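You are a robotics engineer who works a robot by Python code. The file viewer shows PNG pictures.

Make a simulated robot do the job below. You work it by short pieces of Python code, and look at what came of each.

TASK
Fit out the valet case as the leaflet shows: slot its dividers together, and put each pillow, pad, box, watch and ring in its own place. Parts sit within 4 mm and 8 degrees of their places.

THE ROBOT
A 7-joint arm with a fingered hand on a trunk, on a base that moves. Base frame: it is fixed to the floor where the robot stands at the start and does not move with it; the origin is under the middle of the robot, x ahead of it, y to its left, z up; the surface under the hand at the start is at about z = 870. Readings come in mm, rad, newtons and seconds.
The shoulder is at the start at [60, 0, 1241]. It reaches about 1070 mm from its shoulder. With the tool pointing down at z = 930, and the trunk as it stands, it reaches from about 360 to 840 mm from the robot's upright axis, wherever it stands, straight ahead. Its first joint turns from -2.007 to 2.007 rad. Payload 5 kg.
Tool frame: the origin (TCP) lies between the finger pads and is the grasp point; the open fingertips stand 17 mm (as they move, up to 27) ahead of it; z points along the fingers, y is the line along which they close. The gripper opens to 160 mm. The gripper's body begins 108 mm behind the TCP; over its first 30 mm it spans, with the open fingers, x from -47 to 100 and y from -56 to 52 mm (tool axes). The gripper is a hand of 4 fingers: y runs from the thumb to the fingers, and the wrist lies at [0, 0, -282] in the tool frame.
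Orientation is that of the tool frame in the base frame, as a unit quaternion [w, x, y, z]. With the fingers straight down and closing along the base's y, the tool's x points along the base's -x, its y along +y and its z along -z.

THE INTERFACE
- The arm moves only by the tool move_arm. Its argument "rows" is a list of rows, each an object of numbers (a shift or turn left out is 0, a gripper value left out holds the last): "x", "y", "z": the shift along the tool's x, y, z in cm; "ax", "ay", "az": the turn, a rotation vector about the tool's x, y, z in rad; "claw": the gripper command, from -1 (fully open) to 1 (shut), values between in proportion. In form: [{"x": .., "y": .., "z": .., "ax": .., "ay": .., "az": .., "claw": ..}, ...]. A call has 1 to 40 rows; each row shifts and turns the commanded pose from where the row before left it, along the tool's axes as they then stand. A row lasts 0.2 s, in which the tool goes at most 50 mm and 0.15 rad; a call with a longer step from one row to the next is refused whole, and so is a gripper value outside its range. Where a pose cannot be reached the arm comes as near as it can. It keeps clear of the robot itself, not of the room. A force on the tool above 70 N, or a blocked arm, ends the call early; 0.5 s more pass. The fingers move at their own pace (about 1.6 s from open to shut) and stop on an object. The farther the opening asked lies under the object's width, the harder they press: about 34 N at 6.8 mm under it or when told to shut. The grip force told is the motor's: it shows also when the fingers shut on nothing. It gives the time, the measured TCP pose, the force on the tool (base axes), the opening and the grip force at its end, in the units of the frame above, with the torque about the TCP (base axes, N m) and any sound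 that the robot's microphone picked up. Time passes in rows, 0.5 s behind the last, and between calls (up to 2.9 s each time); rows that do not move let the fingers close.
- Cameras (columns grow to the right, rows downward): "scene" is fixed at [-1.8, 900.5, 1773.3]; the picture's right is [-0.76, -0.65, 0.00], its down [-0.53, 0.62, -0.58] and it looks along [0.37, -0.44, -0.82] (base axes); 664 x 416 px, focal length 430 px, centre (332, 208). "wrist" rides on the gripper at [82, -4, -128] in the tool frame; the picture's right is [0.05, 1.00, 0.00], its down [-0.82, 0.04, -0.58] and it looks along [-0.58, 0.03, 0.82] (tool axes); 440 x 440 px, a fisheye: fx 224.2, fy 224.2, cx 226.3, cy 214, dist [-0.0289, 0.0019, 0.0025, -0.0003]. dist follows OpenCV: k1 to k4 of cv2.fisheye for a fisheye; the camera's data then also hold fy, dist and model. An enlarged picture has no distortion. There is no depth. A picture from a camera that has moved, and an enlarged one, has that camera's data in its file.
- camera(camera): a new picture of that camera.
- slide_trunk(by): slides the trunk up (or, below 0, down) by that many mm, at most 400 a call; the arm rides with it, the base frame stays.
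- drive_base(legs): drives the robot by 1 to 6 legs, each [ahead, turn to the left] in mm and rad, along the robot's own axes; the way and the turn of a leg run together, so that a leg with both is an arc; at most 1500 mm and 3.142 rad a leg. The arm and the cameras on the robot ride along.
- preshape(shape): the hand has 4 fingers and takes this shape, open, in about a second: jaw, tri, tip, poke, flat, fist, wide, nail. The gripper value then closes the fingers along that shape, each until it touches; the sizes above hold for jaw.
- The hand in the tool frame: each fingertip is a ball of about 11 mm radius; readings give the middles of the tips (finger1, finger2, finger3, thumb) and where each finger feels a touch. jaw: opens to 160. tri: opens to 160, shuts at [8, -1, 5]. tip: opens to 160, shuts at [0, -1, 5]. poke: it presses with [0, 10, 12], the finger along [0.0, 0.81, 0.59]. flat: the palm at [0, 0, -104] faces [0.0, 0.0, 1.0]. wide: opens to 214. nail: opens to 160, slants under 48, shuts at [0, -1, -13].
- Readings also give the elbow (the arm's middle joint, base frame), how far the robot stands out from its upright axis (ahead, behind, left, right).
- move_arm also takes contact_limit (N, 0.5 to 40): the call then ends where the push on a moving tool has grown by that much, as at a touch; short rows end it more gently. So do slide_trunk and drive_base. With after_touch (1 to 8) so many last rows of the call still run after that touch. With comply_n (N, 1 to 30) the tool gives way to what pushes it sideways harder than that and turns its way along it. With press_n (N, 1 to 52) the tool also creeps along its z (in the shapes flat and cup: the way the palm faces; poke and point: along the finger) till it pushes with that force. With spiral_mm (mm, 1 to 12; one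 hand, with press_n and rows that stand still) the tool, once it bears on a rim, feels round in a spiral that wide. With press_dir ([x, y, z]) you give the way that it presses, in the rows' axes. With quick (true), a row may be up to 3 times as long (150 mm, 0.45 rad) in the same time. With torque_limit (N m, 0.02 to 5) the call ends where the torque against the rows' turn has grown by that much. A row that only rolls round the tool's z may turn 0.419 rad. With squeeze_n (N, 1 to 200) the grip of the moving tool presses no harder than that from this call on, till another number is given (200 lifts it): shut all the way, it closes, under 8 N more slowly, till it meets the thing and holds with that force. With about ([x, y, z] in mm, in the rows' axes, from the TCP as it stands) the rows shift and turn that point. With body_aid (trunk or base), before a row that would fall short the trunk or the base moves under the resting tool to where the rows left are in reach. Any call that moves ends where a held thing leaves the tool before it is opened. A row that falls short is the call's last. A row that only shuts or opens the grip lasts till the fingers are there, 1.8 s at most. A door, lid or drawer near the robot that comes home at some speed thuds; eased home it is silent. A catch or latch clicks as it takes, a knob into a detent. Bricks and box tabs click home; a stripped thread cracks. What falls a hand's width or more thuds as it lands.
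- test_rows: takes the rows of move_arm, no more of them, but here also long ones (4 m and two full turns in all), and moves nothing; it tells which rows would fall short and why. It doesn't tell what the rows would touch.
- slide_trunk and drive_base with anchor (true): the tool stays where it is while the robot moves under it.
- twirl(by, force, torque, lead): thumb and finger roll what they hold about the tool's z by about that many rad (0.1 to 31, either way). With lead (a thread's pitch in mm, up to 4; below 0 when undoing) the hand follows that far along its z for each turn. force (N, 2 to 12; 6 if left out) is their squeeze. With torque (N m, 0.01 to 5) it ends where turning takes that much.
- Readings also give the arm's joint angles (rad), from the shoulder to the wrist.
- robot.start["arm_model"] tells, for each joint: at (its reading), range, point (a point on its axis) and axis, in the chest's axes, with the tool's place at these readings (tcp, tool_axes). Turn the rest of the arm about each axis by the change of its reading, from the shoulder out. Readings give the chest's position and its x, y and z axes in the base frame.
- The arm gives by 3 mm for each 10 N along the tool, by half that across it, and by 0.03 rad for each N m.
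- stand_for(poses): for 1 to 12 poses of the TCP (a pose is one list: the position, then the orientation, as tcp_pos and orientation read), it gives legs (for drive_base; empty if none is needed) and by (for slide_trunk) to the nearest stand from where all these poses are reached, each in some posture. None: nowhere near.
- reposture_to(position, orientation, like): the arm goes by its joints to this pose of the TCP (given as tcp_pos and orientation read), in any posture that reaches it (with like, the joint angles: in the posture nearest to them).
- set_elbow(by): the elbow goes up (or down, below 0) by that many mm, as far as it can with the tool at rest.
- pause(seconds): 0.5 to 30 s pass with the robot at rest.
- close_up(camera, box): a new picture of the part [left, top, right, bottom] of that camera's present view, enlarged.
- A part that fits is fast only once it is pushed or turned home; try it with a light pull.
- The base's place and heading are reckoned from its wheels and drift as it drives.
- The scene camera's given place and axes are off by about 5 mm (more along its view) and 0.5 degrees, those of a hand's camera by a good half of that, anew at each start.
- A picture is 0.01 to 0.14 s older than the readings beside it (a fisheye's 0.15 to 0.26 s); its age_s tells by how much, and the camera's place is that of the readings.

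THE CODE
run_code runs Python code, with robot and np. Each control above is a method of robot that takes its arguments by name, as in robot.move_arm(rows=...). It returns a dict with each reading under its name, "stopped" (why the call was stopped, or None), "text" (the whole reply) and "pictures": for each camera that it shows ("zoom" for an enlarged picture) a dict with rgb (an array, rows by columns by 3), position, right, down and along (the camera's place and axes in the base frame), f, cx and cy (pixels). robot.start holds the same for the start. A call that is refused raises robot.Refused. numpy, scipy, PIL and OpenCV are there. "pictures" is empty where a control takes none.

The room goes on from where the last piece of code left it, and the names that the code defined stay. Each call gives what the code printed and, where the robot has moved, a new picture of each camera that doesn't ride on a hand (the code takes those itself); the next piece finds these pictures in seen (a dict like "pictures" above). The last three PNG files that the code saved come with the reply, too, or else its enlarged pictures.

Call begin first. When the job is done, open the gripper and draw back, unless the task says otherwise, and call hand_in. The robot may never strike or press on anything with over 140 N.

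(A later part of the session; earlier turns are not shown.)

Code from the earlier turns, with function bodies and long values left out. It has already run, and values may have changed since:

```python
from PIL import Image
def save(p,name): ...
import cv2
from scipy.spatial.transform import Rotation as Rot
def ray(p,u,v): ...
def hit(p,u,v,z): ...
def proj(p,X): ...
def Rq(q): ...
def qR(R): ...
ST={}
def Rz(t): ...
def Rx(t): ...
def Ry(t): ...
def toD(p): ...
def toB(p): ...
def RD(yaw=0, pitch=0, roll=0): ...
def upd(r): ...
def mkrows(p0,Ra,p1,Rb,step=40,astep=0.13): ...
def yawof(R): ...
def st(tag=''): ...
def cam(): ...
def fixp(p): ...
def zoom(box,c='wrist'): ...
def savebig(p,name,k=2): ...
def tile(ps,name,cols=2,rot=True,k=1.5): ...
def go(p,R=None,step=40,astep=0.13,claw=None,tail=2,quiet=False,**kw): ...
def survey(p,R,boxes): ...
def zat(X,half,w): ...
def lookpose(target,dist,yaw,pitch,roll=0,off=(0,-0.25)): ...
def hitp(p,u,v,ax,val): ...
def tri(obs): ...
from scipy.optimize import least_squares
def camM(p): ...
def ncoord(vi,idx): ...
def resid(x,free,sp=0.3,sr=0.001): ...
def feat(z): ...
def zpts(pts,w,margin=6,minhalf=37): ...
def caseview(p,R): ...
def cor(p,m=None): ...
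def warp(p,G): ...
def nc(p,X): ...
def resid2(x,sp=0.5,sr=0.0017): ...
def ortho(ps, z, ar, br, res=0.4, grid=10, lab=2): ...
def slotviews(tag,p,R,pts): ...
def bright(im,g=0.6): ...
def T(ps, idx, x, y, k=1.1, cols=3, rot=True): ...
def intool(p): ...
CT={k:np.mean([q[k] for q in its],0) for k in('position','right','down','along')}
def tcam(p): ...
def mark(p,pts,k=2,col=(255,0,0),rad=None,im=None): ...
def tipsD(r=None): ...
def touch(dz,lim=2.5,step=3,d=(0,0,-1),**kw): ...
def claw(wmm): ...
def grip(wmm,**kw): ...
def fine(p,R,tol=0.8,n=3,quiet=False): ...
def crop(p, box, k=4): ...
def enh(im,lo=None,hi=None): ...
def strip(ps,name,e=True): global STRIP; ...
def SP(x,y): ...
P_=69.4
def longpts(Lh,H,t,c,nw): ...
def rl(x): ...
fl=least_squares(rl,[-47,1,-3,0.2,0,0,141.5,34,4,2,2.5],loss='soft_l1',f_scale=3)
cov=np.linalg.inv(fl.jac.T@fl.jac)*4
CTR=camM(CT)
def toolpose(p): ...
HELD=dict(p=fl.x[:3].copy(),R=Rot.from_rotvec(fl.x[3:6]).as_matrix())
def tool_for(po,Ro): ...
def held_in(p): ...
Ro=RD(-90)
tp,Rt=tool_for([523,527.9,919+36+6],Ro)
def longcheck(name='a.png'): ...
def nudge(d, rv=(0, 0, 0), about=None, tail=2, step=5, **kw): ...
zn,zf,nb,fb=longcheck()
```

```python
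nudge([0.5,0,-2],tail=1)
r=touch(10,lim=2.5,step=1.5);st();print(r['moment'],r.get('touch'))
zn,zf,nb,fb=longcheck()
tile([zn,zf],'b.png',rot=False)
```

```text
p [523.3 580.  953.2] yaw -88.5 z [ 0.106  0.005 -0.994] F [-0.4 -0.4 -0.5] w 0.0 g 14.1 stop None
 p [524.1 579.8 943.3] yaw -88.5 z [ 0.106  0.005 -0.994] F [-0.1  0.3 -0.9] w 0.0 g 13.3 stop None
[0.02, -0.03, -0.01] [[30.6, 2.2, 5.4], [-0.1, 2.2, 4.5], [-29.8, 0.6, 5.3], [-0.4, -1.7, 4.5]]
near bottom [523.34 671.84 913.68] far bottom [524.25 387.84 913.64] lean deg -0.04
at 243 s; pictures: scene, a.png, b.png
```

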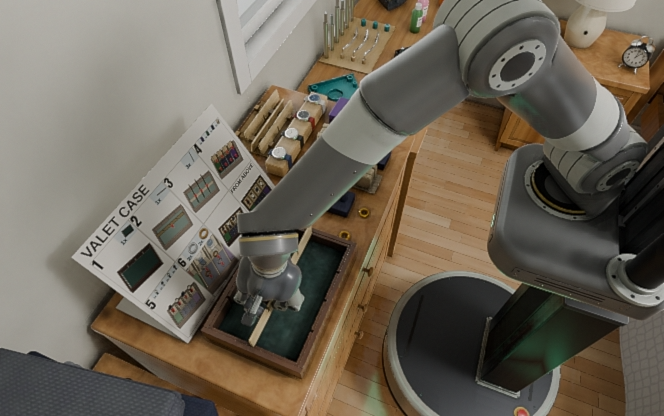

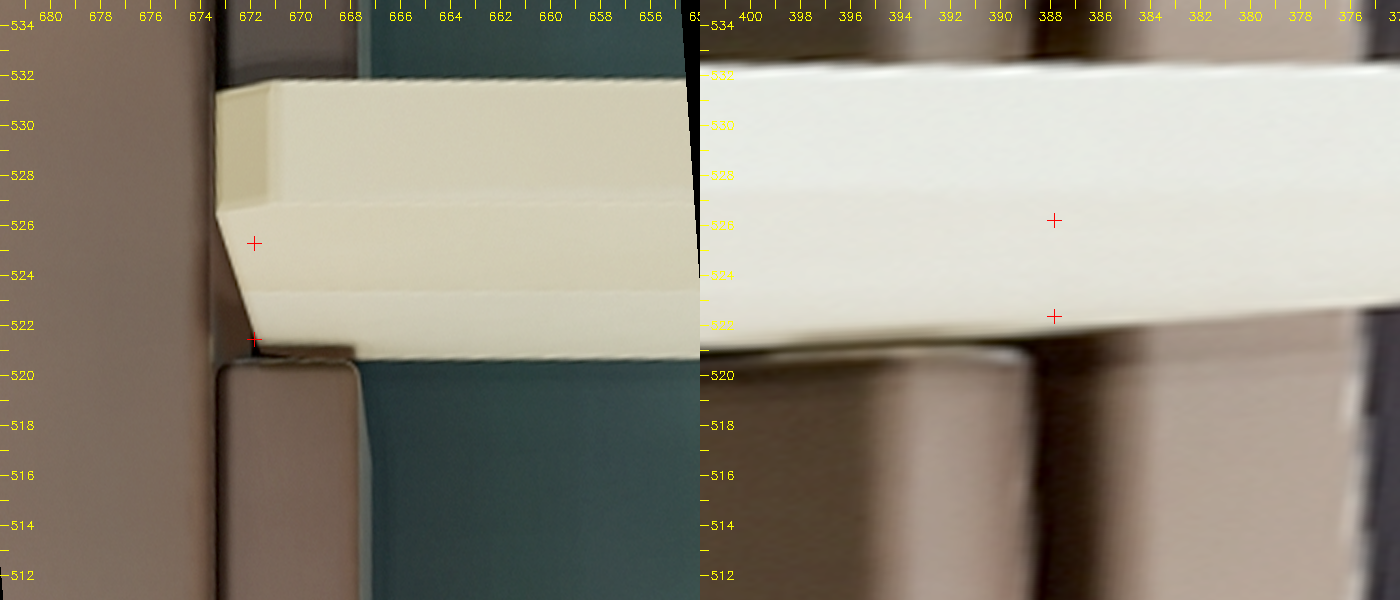

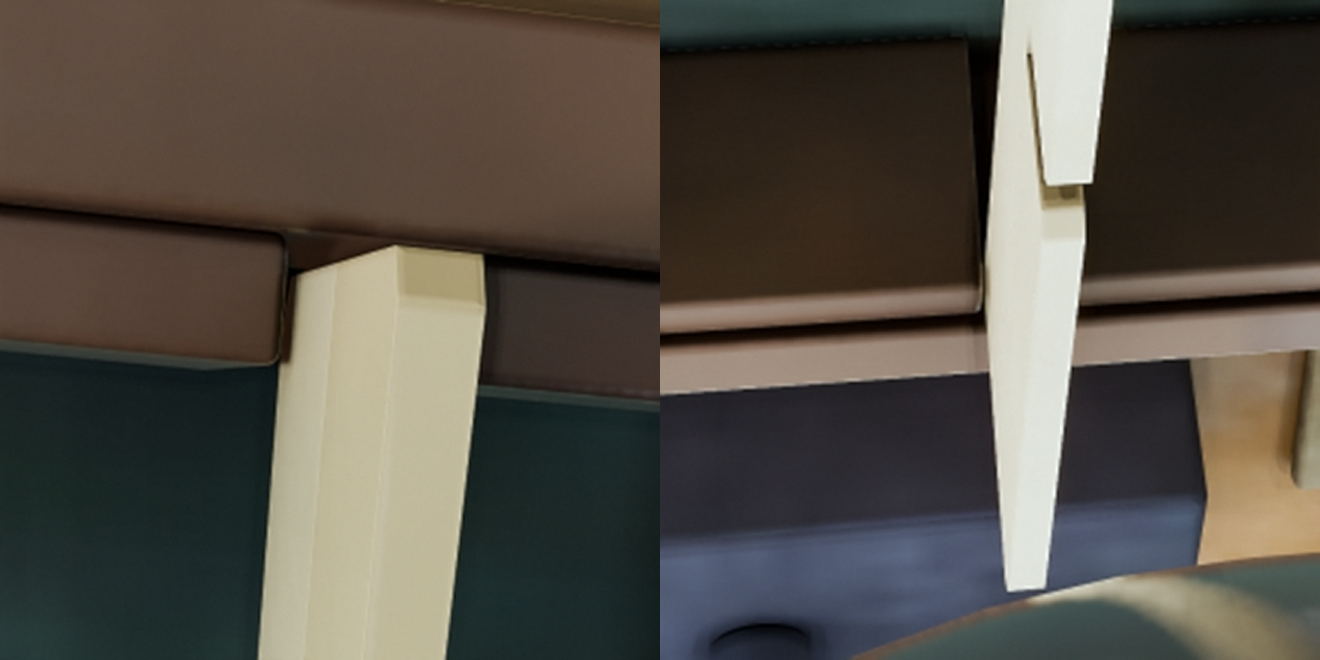

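```python
r=touch(12,lim=2.5,step=1.5);st();print(r['moment'])
if not r['stopped']:
    r=touch(24,lim=3,step=1.5);st();print(r['moment'])
w=cam();savebig(w,'a.png')
zn=zoom([205,35,279,109]);zf=zoom([185,260,259,334]);tile([zn,zf],'b.png',rot=False)
print(held_in(zn)[0])
```

```text
p [522.7 579.9 938.1] yaw -88.5 z [ 0.106  0.005 -0.994] F [-0.3  1.8  0.2] w 0.0 g 14.2 stop stopped in row 5: the force on the tool changed by as much as was asked; the commanded pose now lies on the row's line, as far along as the tool got
 p [522.7 579.9 938.1] yaw -88.5 z [ 0.106  0.005 -0.994] F [-0.3  1.8  0.2] w 0.0 g 14.2 stop stopped in row 5: the force on the tool changed by as much as was asked; the commanded pose now lies on the row's line, as far along as the tool got
[0.05, 0.01, 0.01]
[523.354 529.569 943.317]
at 244 s; pictures: scene, a.png, b.png
```

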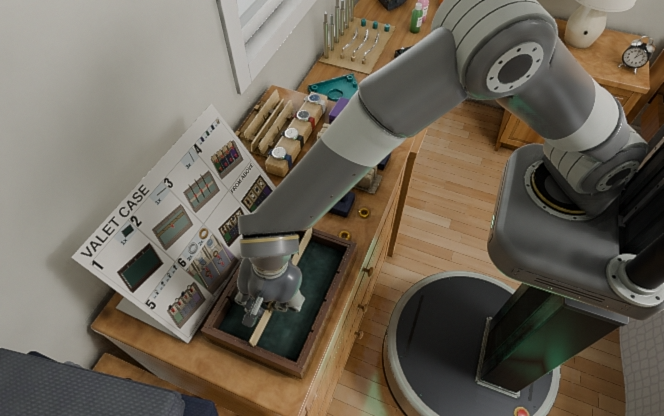

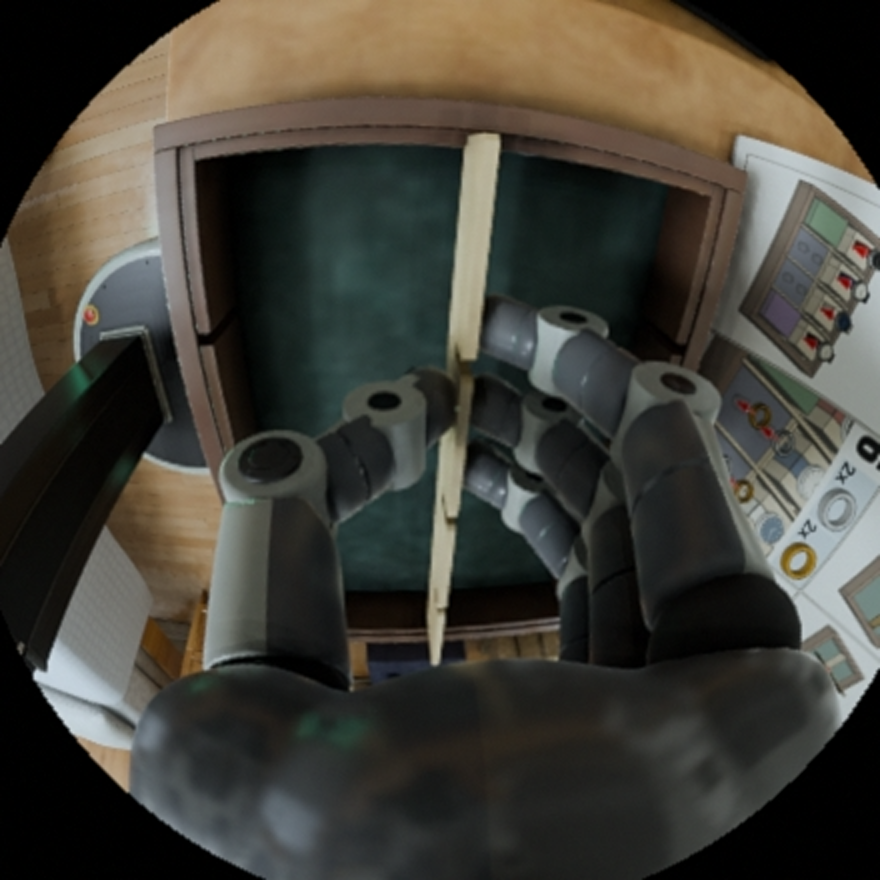

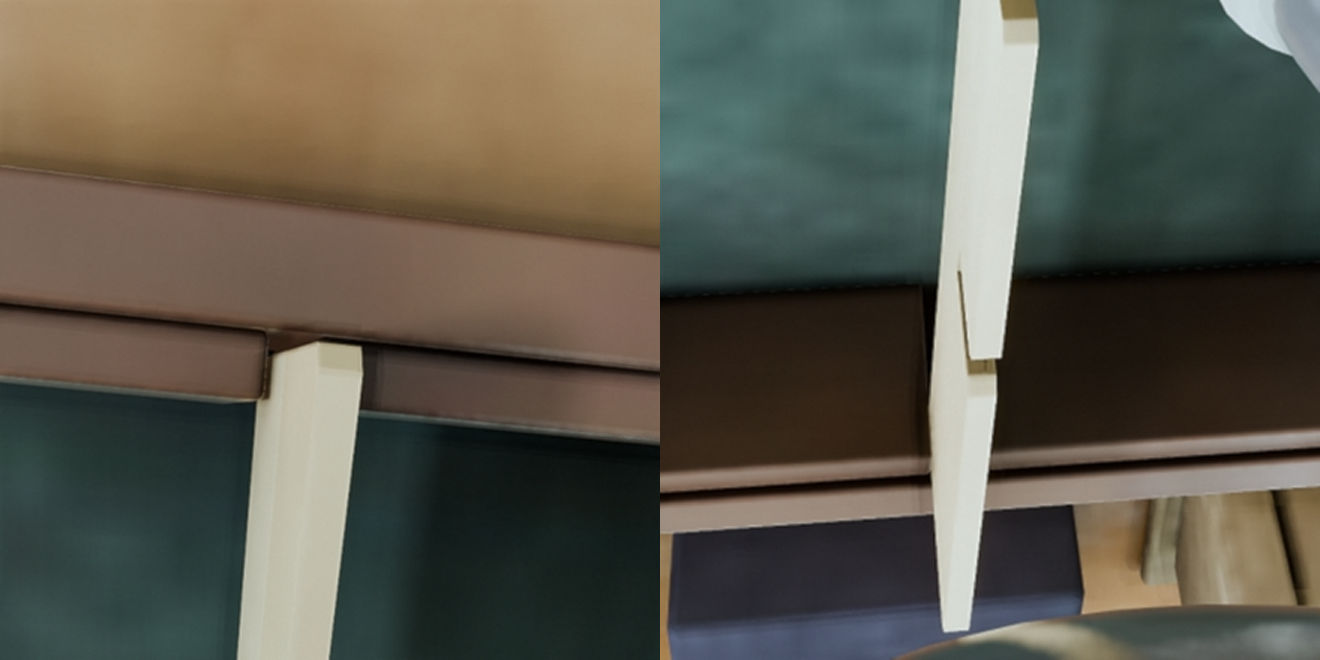

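```python
r=touch(32,lim=4,step=1.5,d=(0.0,0.025,-1));st();print(r['moment'],r.get('touch'))
zn=zoom([205,35,279,109]);zf=zoom([185,280,259,354]);tile([zn,zf],'b.png',rot=False)
print(held_in(zn)[0])
```

```text
p [522.5 579.7 934.9] yaw -88.6 z [ 0.107  0.003 -0.994] F [ 1.6  2.8 -0.2] w 0.7 g 13.7 stop stopped in row 6: the force on the tool changed by as much as was asked; the commanded pose now lies on the row's line, as far along as the tool got
 p [522.5 579.7 934.9] yaw -88.6 z [ 0.107  0.003 -0.994] F [ 1.6  2.8 -0.2] w 0.7 g 13.7 stop stopped in row 6: the force on the tool changed by as much as was asked; the commanded pose now lies on the row's line, as far along as the tool got
[-0.02, -0.02, -0.01] [[30.7, 2.1, 5.7], [0.2, 2.1, 5.5], [-30.5, 1.0, 4.7], [0.2, -1.7, 6.1]]
[522.401 530.979 939.292]
at 246 s; pictures: scene, b.png
```

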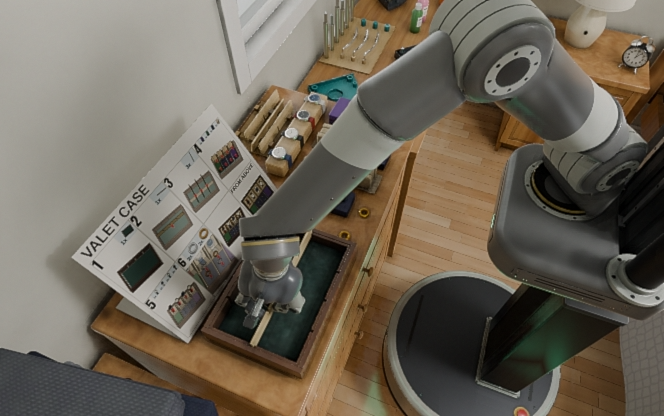

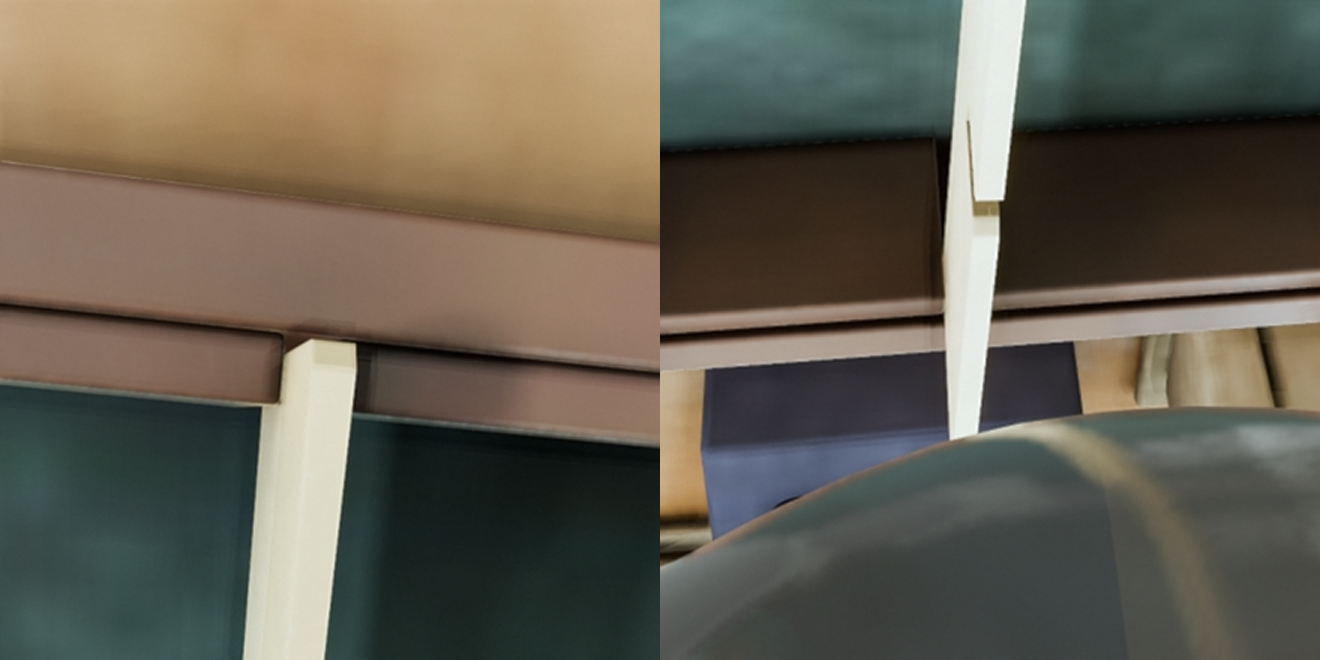

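```python
def F(): 
    r=ST['r'];return toD(r.get('mean force',r['wrist_force']))
def sink(zmin,fz=3.5,step=2.5,gain=0.25,n=30,lim=7,verbose=True):
    r=upd(robot.move_arm(rows=[{},{},{}]))
    for i in range(n):
        f=F()
        lat=np.where(np.abs(f[:2])>0.6,np.clip(gain*f[:2],-0.8,0.8),0)
        dz=-step if np.linalg.norm(f[:2])<2.5 else -0.3
        if f[2]>fz or ST['p'][2]<zmin: break
        d=ST['R'].T@np.r_[lat,dz]/10
        r=upd(robot.move_arm(rows=[dict(x=float(d[0]),y=float(d[1]),z=float(d[2])),{},{},{}],contact_limit=lim))
        if verbose: print(ST['p'].round(1),F().round(1),toD(r['moment']).round(2),r['width'],'S' if r['stopped'] else '')
    return r
r=sink(908)
zn=zoom([205,35,279,109]);zf=zoom([185,280,259,354]);tile([zn,zf],'b.png',rot=False)
```

```text
[522.7 579.7 934.4] [ 0.9  0.1 -0.7] [ 0.01 -0.01  0.  ] 0.3 
[523.2 582.8 929.6] [ 0.  -0.2 -0.3] [ 0.01 -0.06 -0.01] 0.3 
[523.  580.6 927.3] [1.5 0.3 0.1] [ 0.01  0.02 -0.01] 0.3 
[523.4 581.1 925.4] [ 0.4  0.3 -0.6] [ 0.02  0.02 -0.03] 0.3 
[523.2 580.8 924. ] [ 0.1 -0.  -0.1] [ 0.03 -0.02 -0.06] 0.3 
[524.  579.9 920.5] [-0.4  0.5 -0.3] [ 0.08  0.04 -0.04] 0.2 
[523.3 579.5 917. ] [ 0.2  0.2 -0. ] [-0.02  0.01  0.04] 0.2 
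[524.  580.1 915.7] [-0.1  0.6 -0.1] [ 0.05  0.   -0.05] 0.2 
[523.6 580.4 914.3] [-0.2  0.3  2.6] [-0.    0.02 -0.04] 0.2 
[523.6 580.8 914.2] [-0.3 -2.4  9.1] [-0.03  0.01  0.02] 0.3 S
at 257 s; pictures: scene, b.png
```

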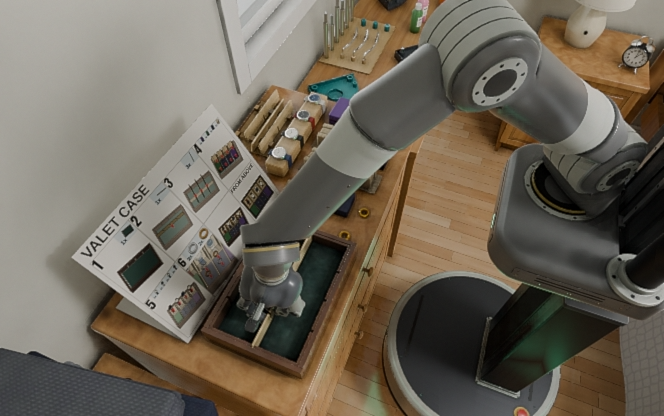

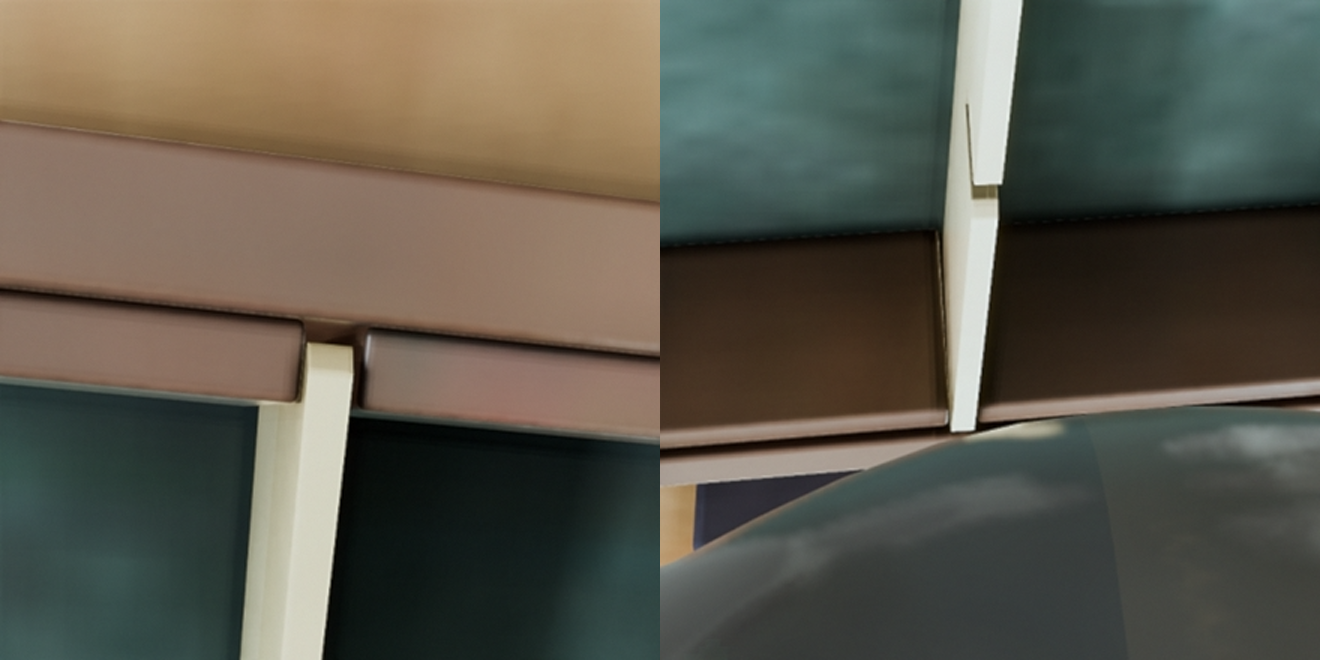

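```python
nudge([0,-0.3,2]);grip(16);nudge([0,0,40],step=10)
go([523,528,1000],RD(-90),tail=3)
w=cam();savebig(w,'a.png')
go([560,528,1000],RD(0),tail=3);grip(70)
w=cam();savebig(w,'b.png');W=cor(w)
zs=[zat([523,b,910],26,W) for b in(400,460,528,597,660)]
tile([ortho(zs,918,(500,545),(375,680),res=0.2,grid=5,lab=2)],'c.png',cols=1,rot=False,k=1)
```

```text
p [523.6 581.6 915. ] yaw -88.5 z [ 0.105  0.006 -0.994] F [-1.2 -0.1 -0. ] w 0.3 g 14.0 stop None
 p [523.4 581.7 955.1] yaw -88.5 z [ 0.108  0.006 -0.994] F [-0.3 -0.2  0.2] w 16.0 g 0.1 stop None
 p [519.4 525.2 999.4] yaw -90.2 z [-0.    -0.003 -1.   ] F [-0.1 -0.6  0.5] w 16.4 g 0.1 stop None
 p [ 564.4  530.  1000.1] yaw 0.1 z [-0.002  0.    -1.   ] F [0.1 0.  0.2] w 16.4 g 0.0 stop None
at 266 s; pictures: scene, a.png, b.png, c.png
```

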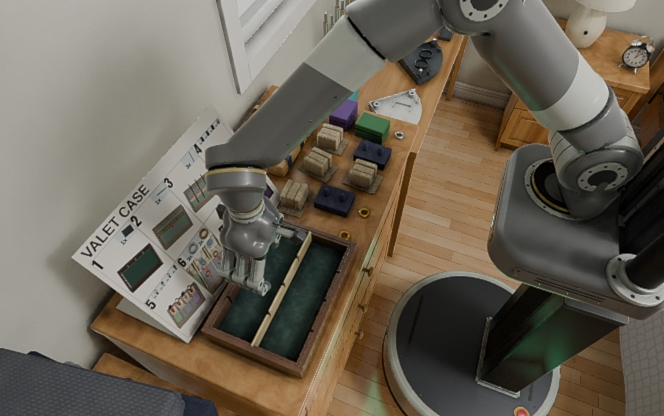

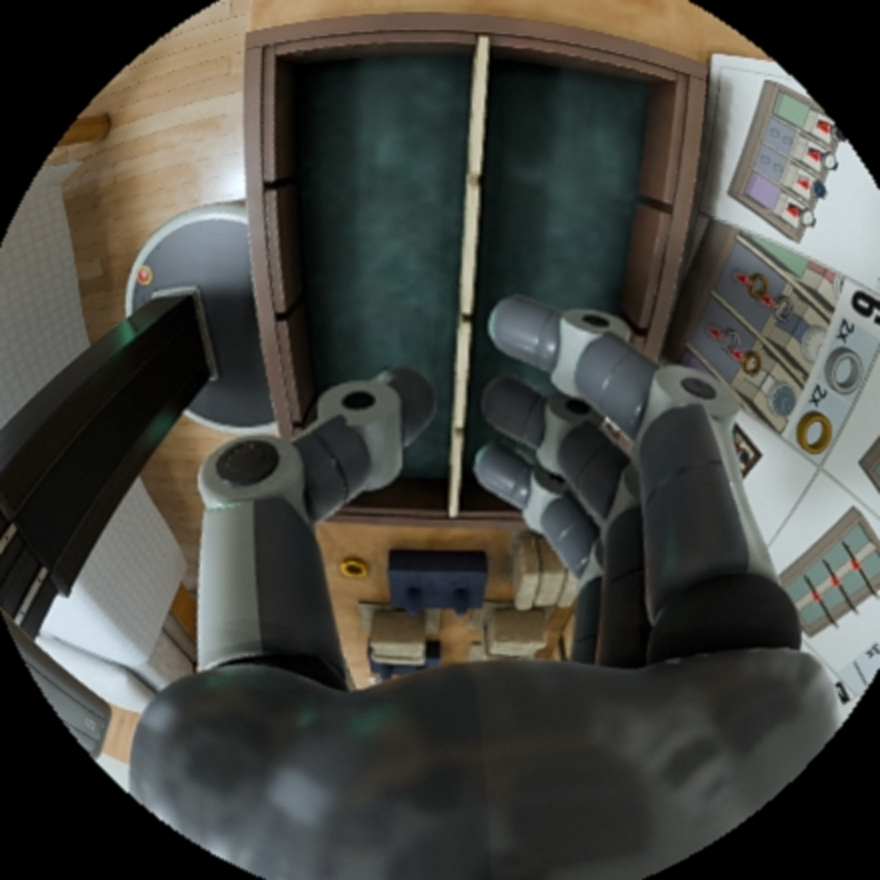

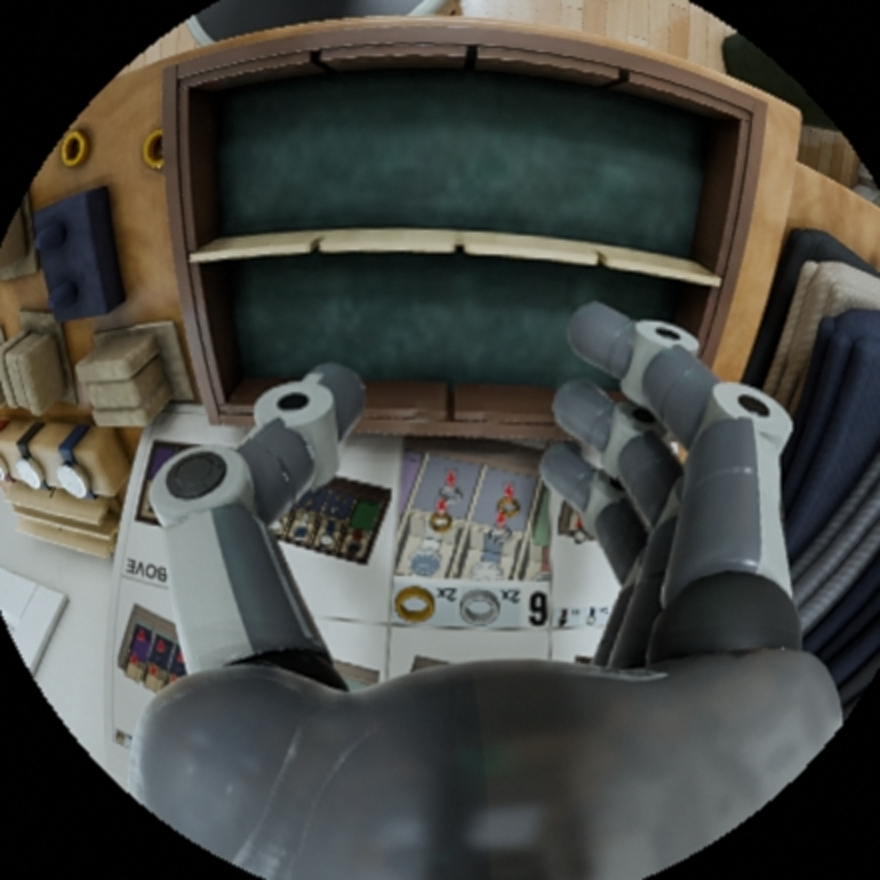

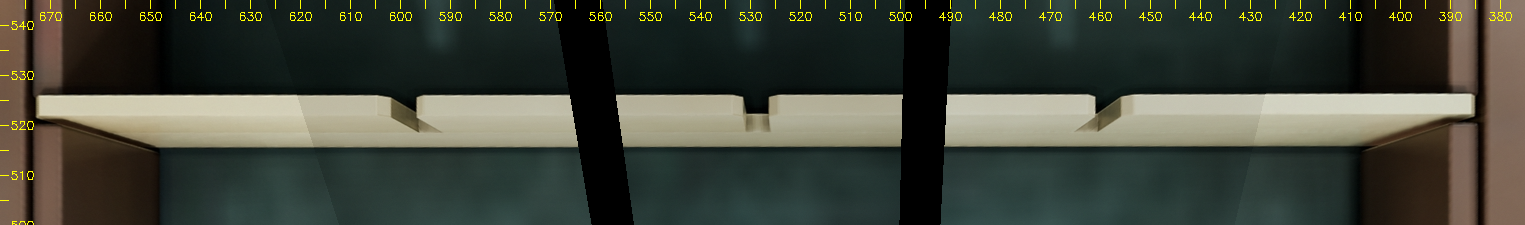

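```python
go([600,300,1030],RD(0),quiet=True)
go([720,120,1020],RD(0),quiet=True)
r=upd(robot.preshape(shape='tip'));grip(30);grip(14)
go([835,100,990],RD(0,-5),tail=3)
def rackmap(name='b.png',bs=(-10,70,150,230),ac=800):
    w=cam();W=cor(w)
    zs=[zat([ac,b,905],45,W) for b in bs]
    tile([ortho(zs,912,(730,860),(-70,250),res=0.22,grid=10,lab=1)],name,cols=1,rot=False,k=1)
    print('cam',W['position'].round(1))
    return w,zs
w,RK6=rackmap();savebig(w,'a.png')
```

```text
p [837.2  99.8 991.2] yaw -0.1 z [ 0.085 -0.001 -0.996] F [ 0.2 -0.5 -0.2] w 14.6 g 0.1 stop None
cam [ 739.7   92.9 1112. ]
at 278 s; pictures: scene, b.png, a.png
```

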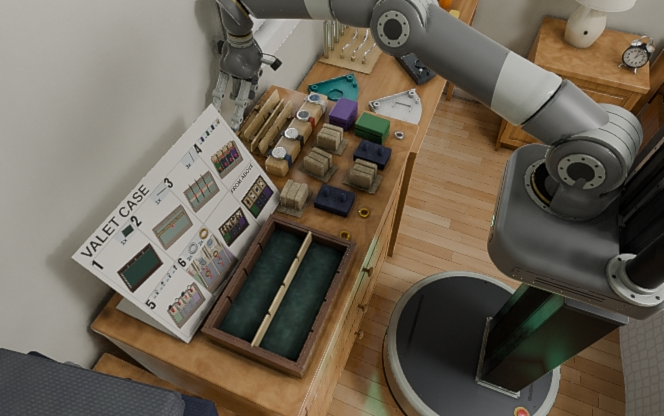

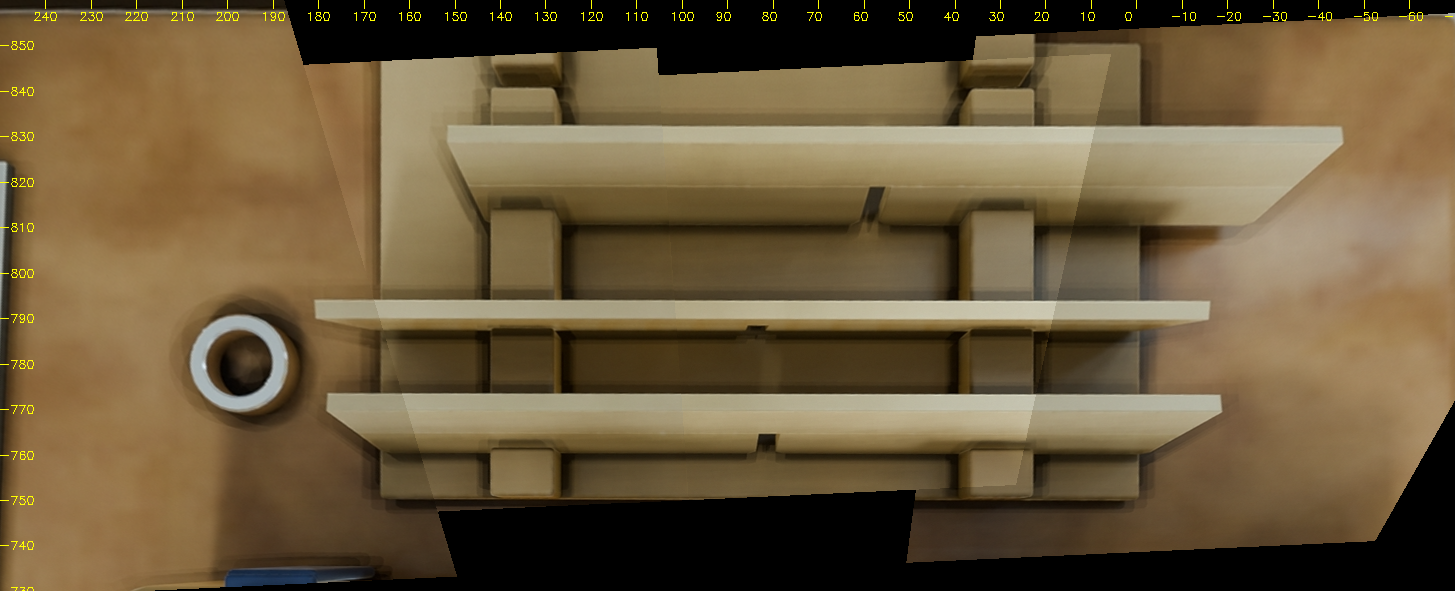

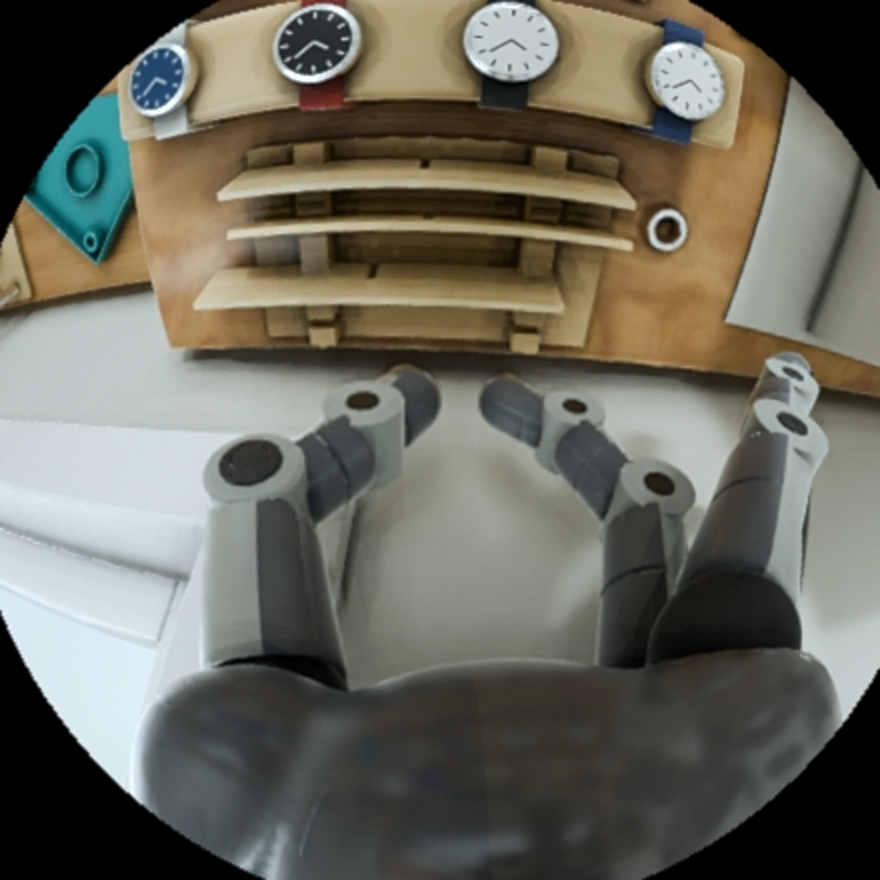

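```python
go([730,130,1020],RD(0),quiet=True)
r=upd(robot.preshape(shape='jaw'));grip(40);grip(12)
go([770,120,1000],RD(-90),quiet=True)
Rg=RD(-90,0,-2)
go([822,105,960],Rg,quiet=True)
fine([828.5,104,936],Rg,tol=1.2)
def pinchcheck(a0,b0,name='b.png'):
    za=zoom([170,70,290,190]);zb=zoom([170,170,290,290])
    tp,R=toolpose(za)
    im=ortho([zb,za],912,(a0-45,a0+25),(b0-80,b0+100),res=0.125,grid=5,lab=2)
    for t,rad in zip(ST['r']['fingertips'],(11,11,11,12.5)):
        X=tp+R@np.array(t);cv2.circle(im,(int((b0+100-X[1])/0.125),int((a0+25-X[0])/0.125)),int(rad/0.125),(255,0,0),1)
    Image.fromarray(im).save(name);print('tool',tp.round(1))
pinchcheck(830,104)
```

```text
p [827.8 104.2 936.5] yaw -90.0 z [ 0.037 -0.    -0.999] F [ 0.  -0.3  0.1] w 12.3 g 0.2 stop None
tool [827.1 103.5 936.2]
at 292 s; pictures: scene, b.png
```

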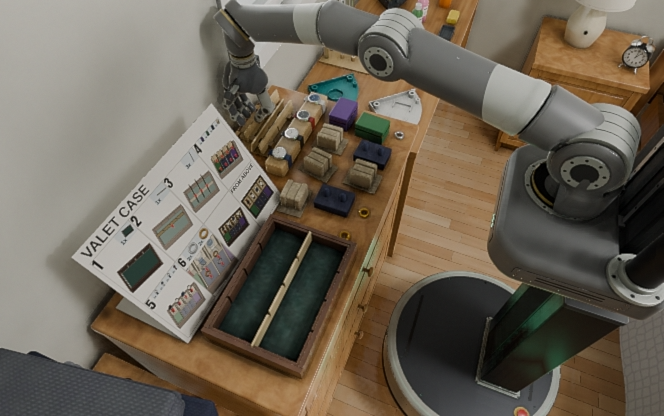

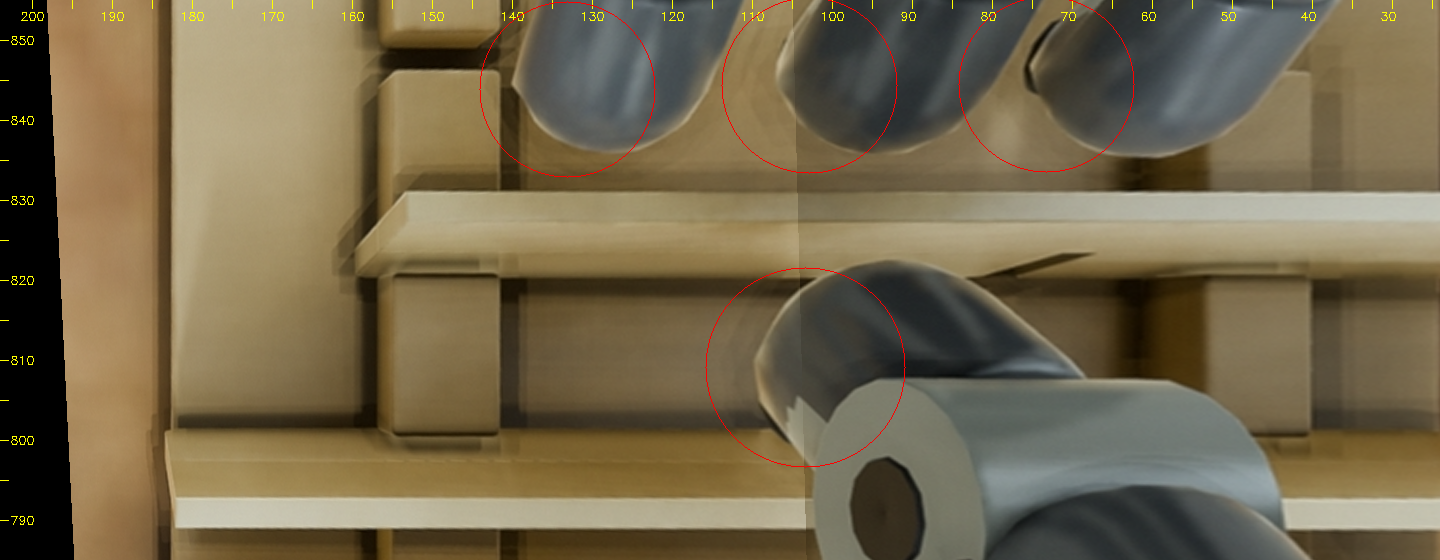

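```python
grip(8.8)
nudge([2.5,0,-8],tail=0)
r=touch(ST['p'][2]-908,lim=2,step=2);st();print(r.get('touch'),r['fingertips'])
w=cam();savebig(w,'a.png');savebig(zoom([170,140,290,260]),'b.png',1.5)
```

```text
p [831.  102.6 927. ] yaw -90.0 z [ 0.037 -0.    -0.999] F [ 0.1 -0.3 -0.5] w 9.9 g 0.0 stop None
 p [831.8 104.9 908.9] yaw -90.0 z [ 0.036  0.002 -0.999] F [-0.1  0.3 -0.2] w 9.9 g 0.0 stop None
None [[30.2, 15.5, 6.2], [1.0, 15.2, 6.0], [-30.1, 15.3, 5.3], [-0.4, -16.3, 4.4]]
at 296 s; pictures: scene, a.png, b.png
```

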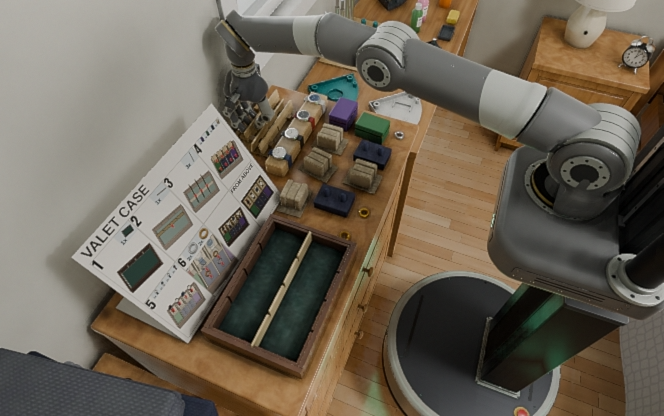

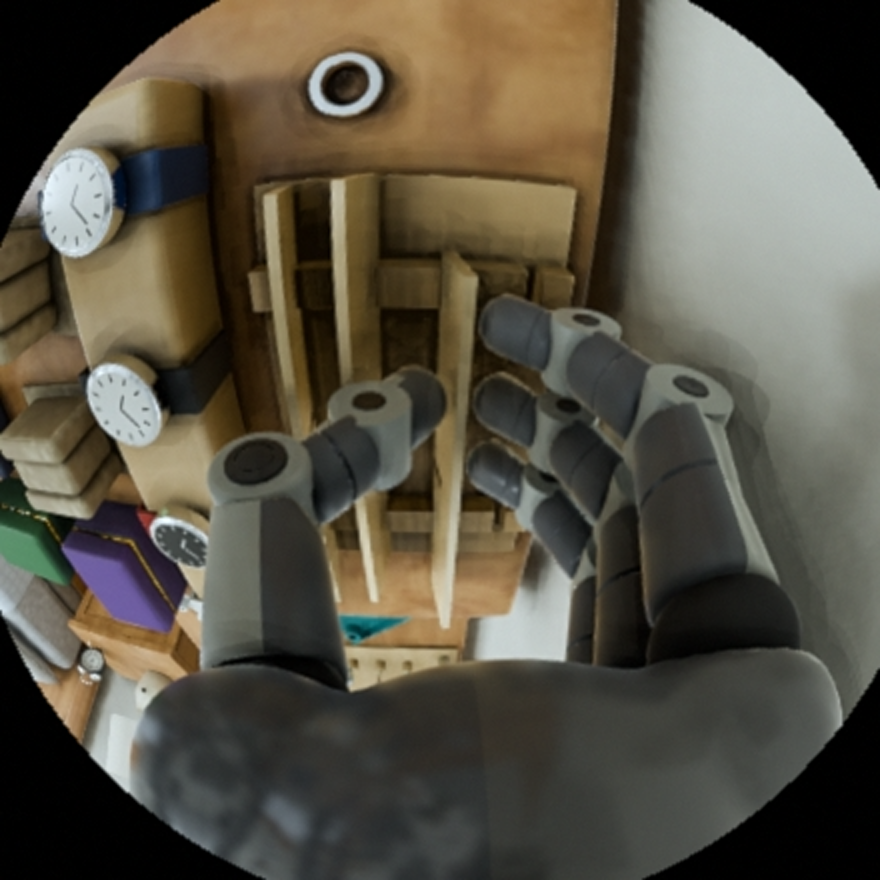

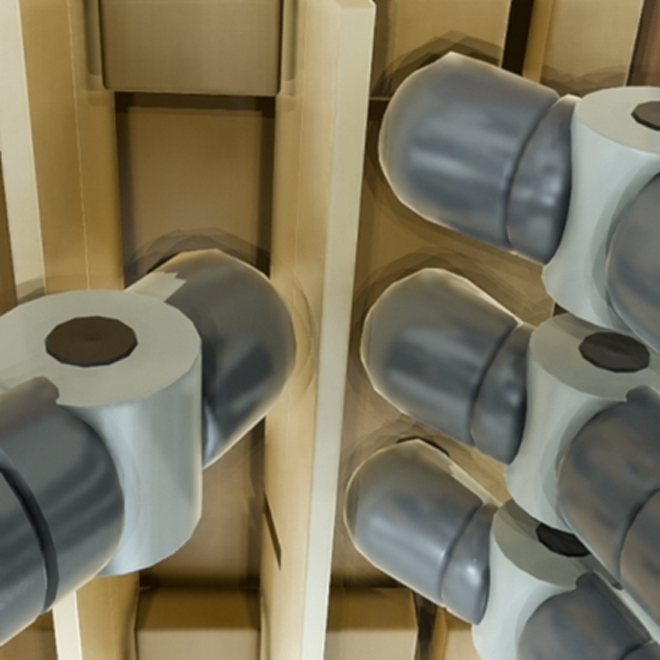

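```python
nudge([-1,0,-0.5],tail=1)
r=upd(robot.move_arm(rows=[dict(claw=claw(1.0)),{},{}],squeeze_n=14));st();print(r.get('touch'))
r=go(ST['p']+[0,0,25],step=2,tail=0,contact_limit=5);print(r.get('touch'))
w=cam();savebig(w,'a.png')
if not r['stopped']:
    go(ST['p']+[-8,10,28],step=6,tail=0,contact_limit=6)
    go([770,130,995],step=15)
    go([620,170,1005],RD(-90,0,-5),step=25)
    go([540,400,1005],RD(-45,0,-5),step=25,astep=0.08)
    go([478,528,990],RD(0,0,-5),step=25,astep=0.08,tail=3)
    w=cam();savebig(w,'b.png');print(ST['r'].get('touch'))
```

```text
p [831.3 104.5 908.5] yaw -90.0 z [ 0.036  0.002 -0.999] F [ 0.3  0.5 -1.1] w 9.9 g 0.1 stop None
 p [831.2 104.5 908.3] yaw -90.0 z [ 0.036  0.002 -0.999] F [-0.1 -0.1  0. ] w 0.2 g 13.9 stop None
[[29.8, 0.8, 5.6], [-0.2, 0.3, 4.9], [-29.5, 1.3, 4.8], [0.3, -2.2, 5.7]]
 p [831.8 104.7 932. ] yaw -90.0 z [ 0.04  -0.001 -0.999] F [-0.9  0.5  0.7] w 0.4 g 14.0 stop None
[[30.0, 0.8, 5.1], [-0.5, 1.4, 5.5], [-30.5, 0.5, 5.1], [-0.2, -2.7, 5.4]]
 p [821.  112.6 960.8] yaw -90.1 z [ 0.035  0.003 -0.999] F [-0.4 -0.7  0.3] w 0.4 g 14.1 stop None
 p [772.2 132.3 994.9] yaw -90.1 z [ 0.035  0.003 -0.999] F [-0.8 -0.4 -0.5] w 0.4 g 14.0 stop None
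 p [ 620.4  170.9 1005.8] yaw -89.9 z [ 0.083 -0.006 -0.996] F [-0.2 -0.4 -0.4] w 0.4 g 14.1 stop None
 p [ 540.7  401.2 1004.1] yaw -45.0 z [ 0.062  0.067 -0.996] F [-0.6  0.6 -0.2] w 0.3 g 14.1 stop None
 p [478.  527.  990.6] yaw -0.1 z [-0.001  0.085 -0.996] F [-0.2  0.3  0.2] w 0.3 g 14.2 stop None
[[29.9, 1.8, 5.3], [0.1, 1.1, 5.7], [-30.3, 0.9, 4.0], [0.2, -3.3, 5.0]]
at 311 s; pictures: scene, a.png, b.png
```

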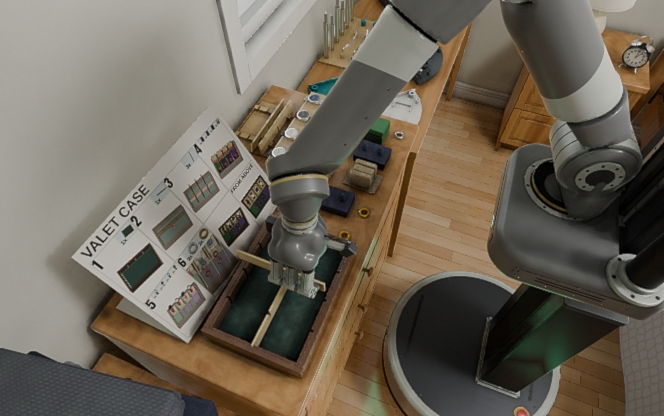

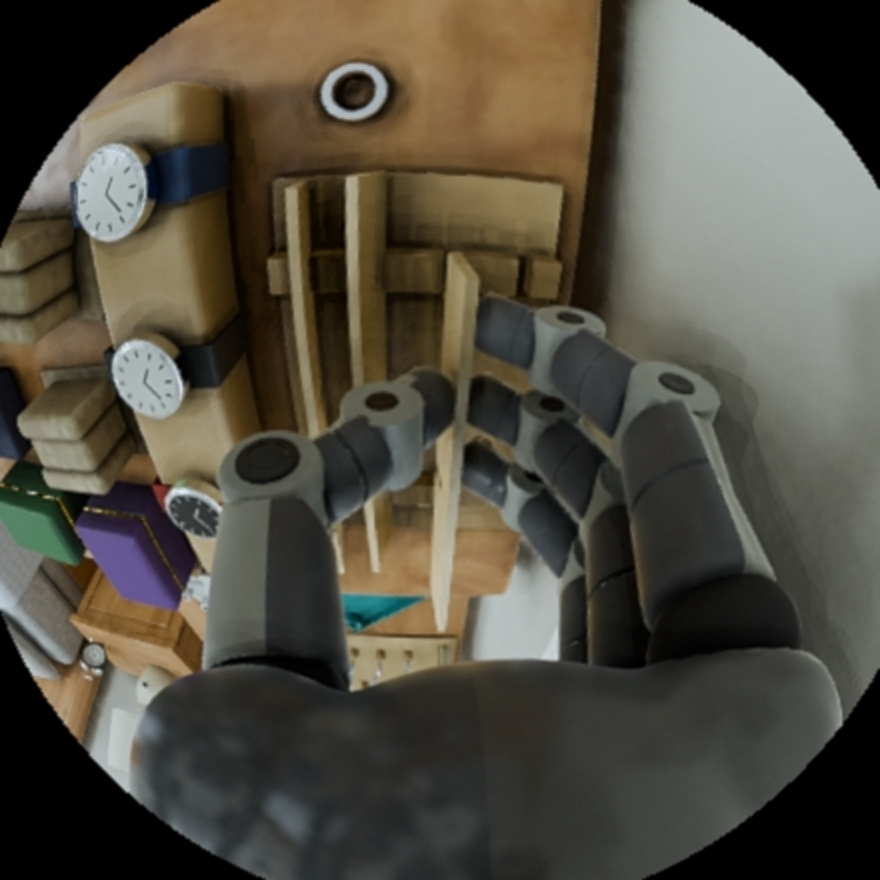

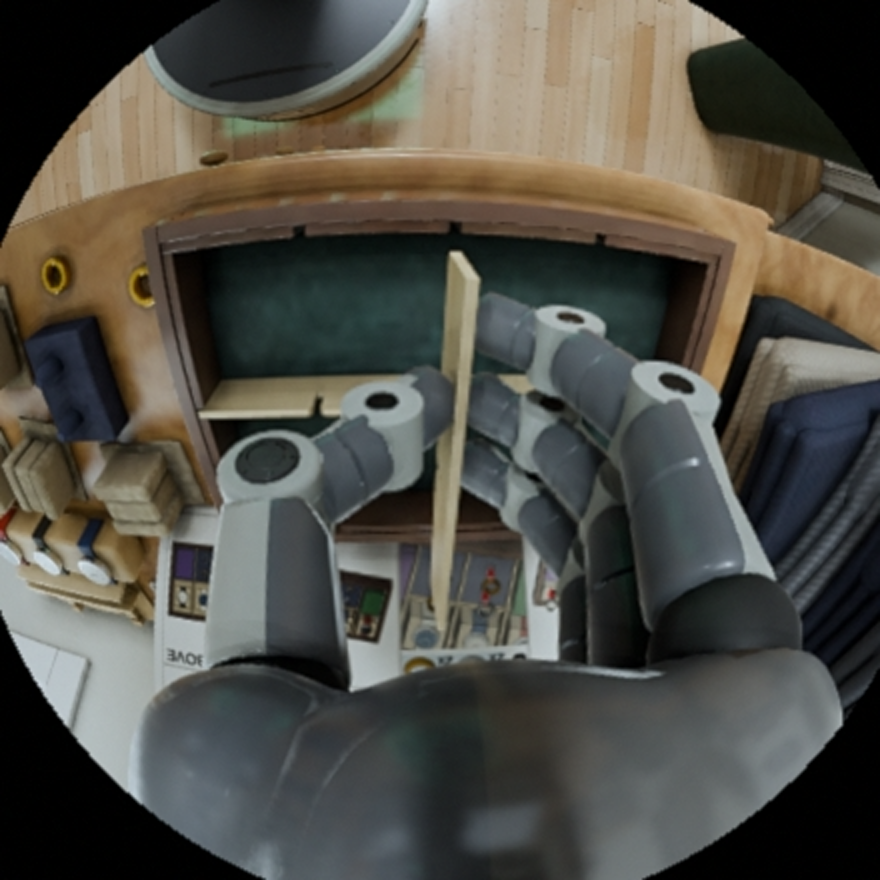

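```python
def shortviews():
    za=zoom([192,112,266,186]);zb=zoom([186,190,260,264]);zc=zoom([183,250,257,324])
    cs=[crop(tcam(za),(140,50,300,390),3),crop(tcam(zb),(150,100,310,440),3),crop(tcam(zc),(150,100,310,440),3)]
    strip(cs,'a.png');return cs
cs=shortviews()
```

```text
at 311 s; pictures: a.png
```

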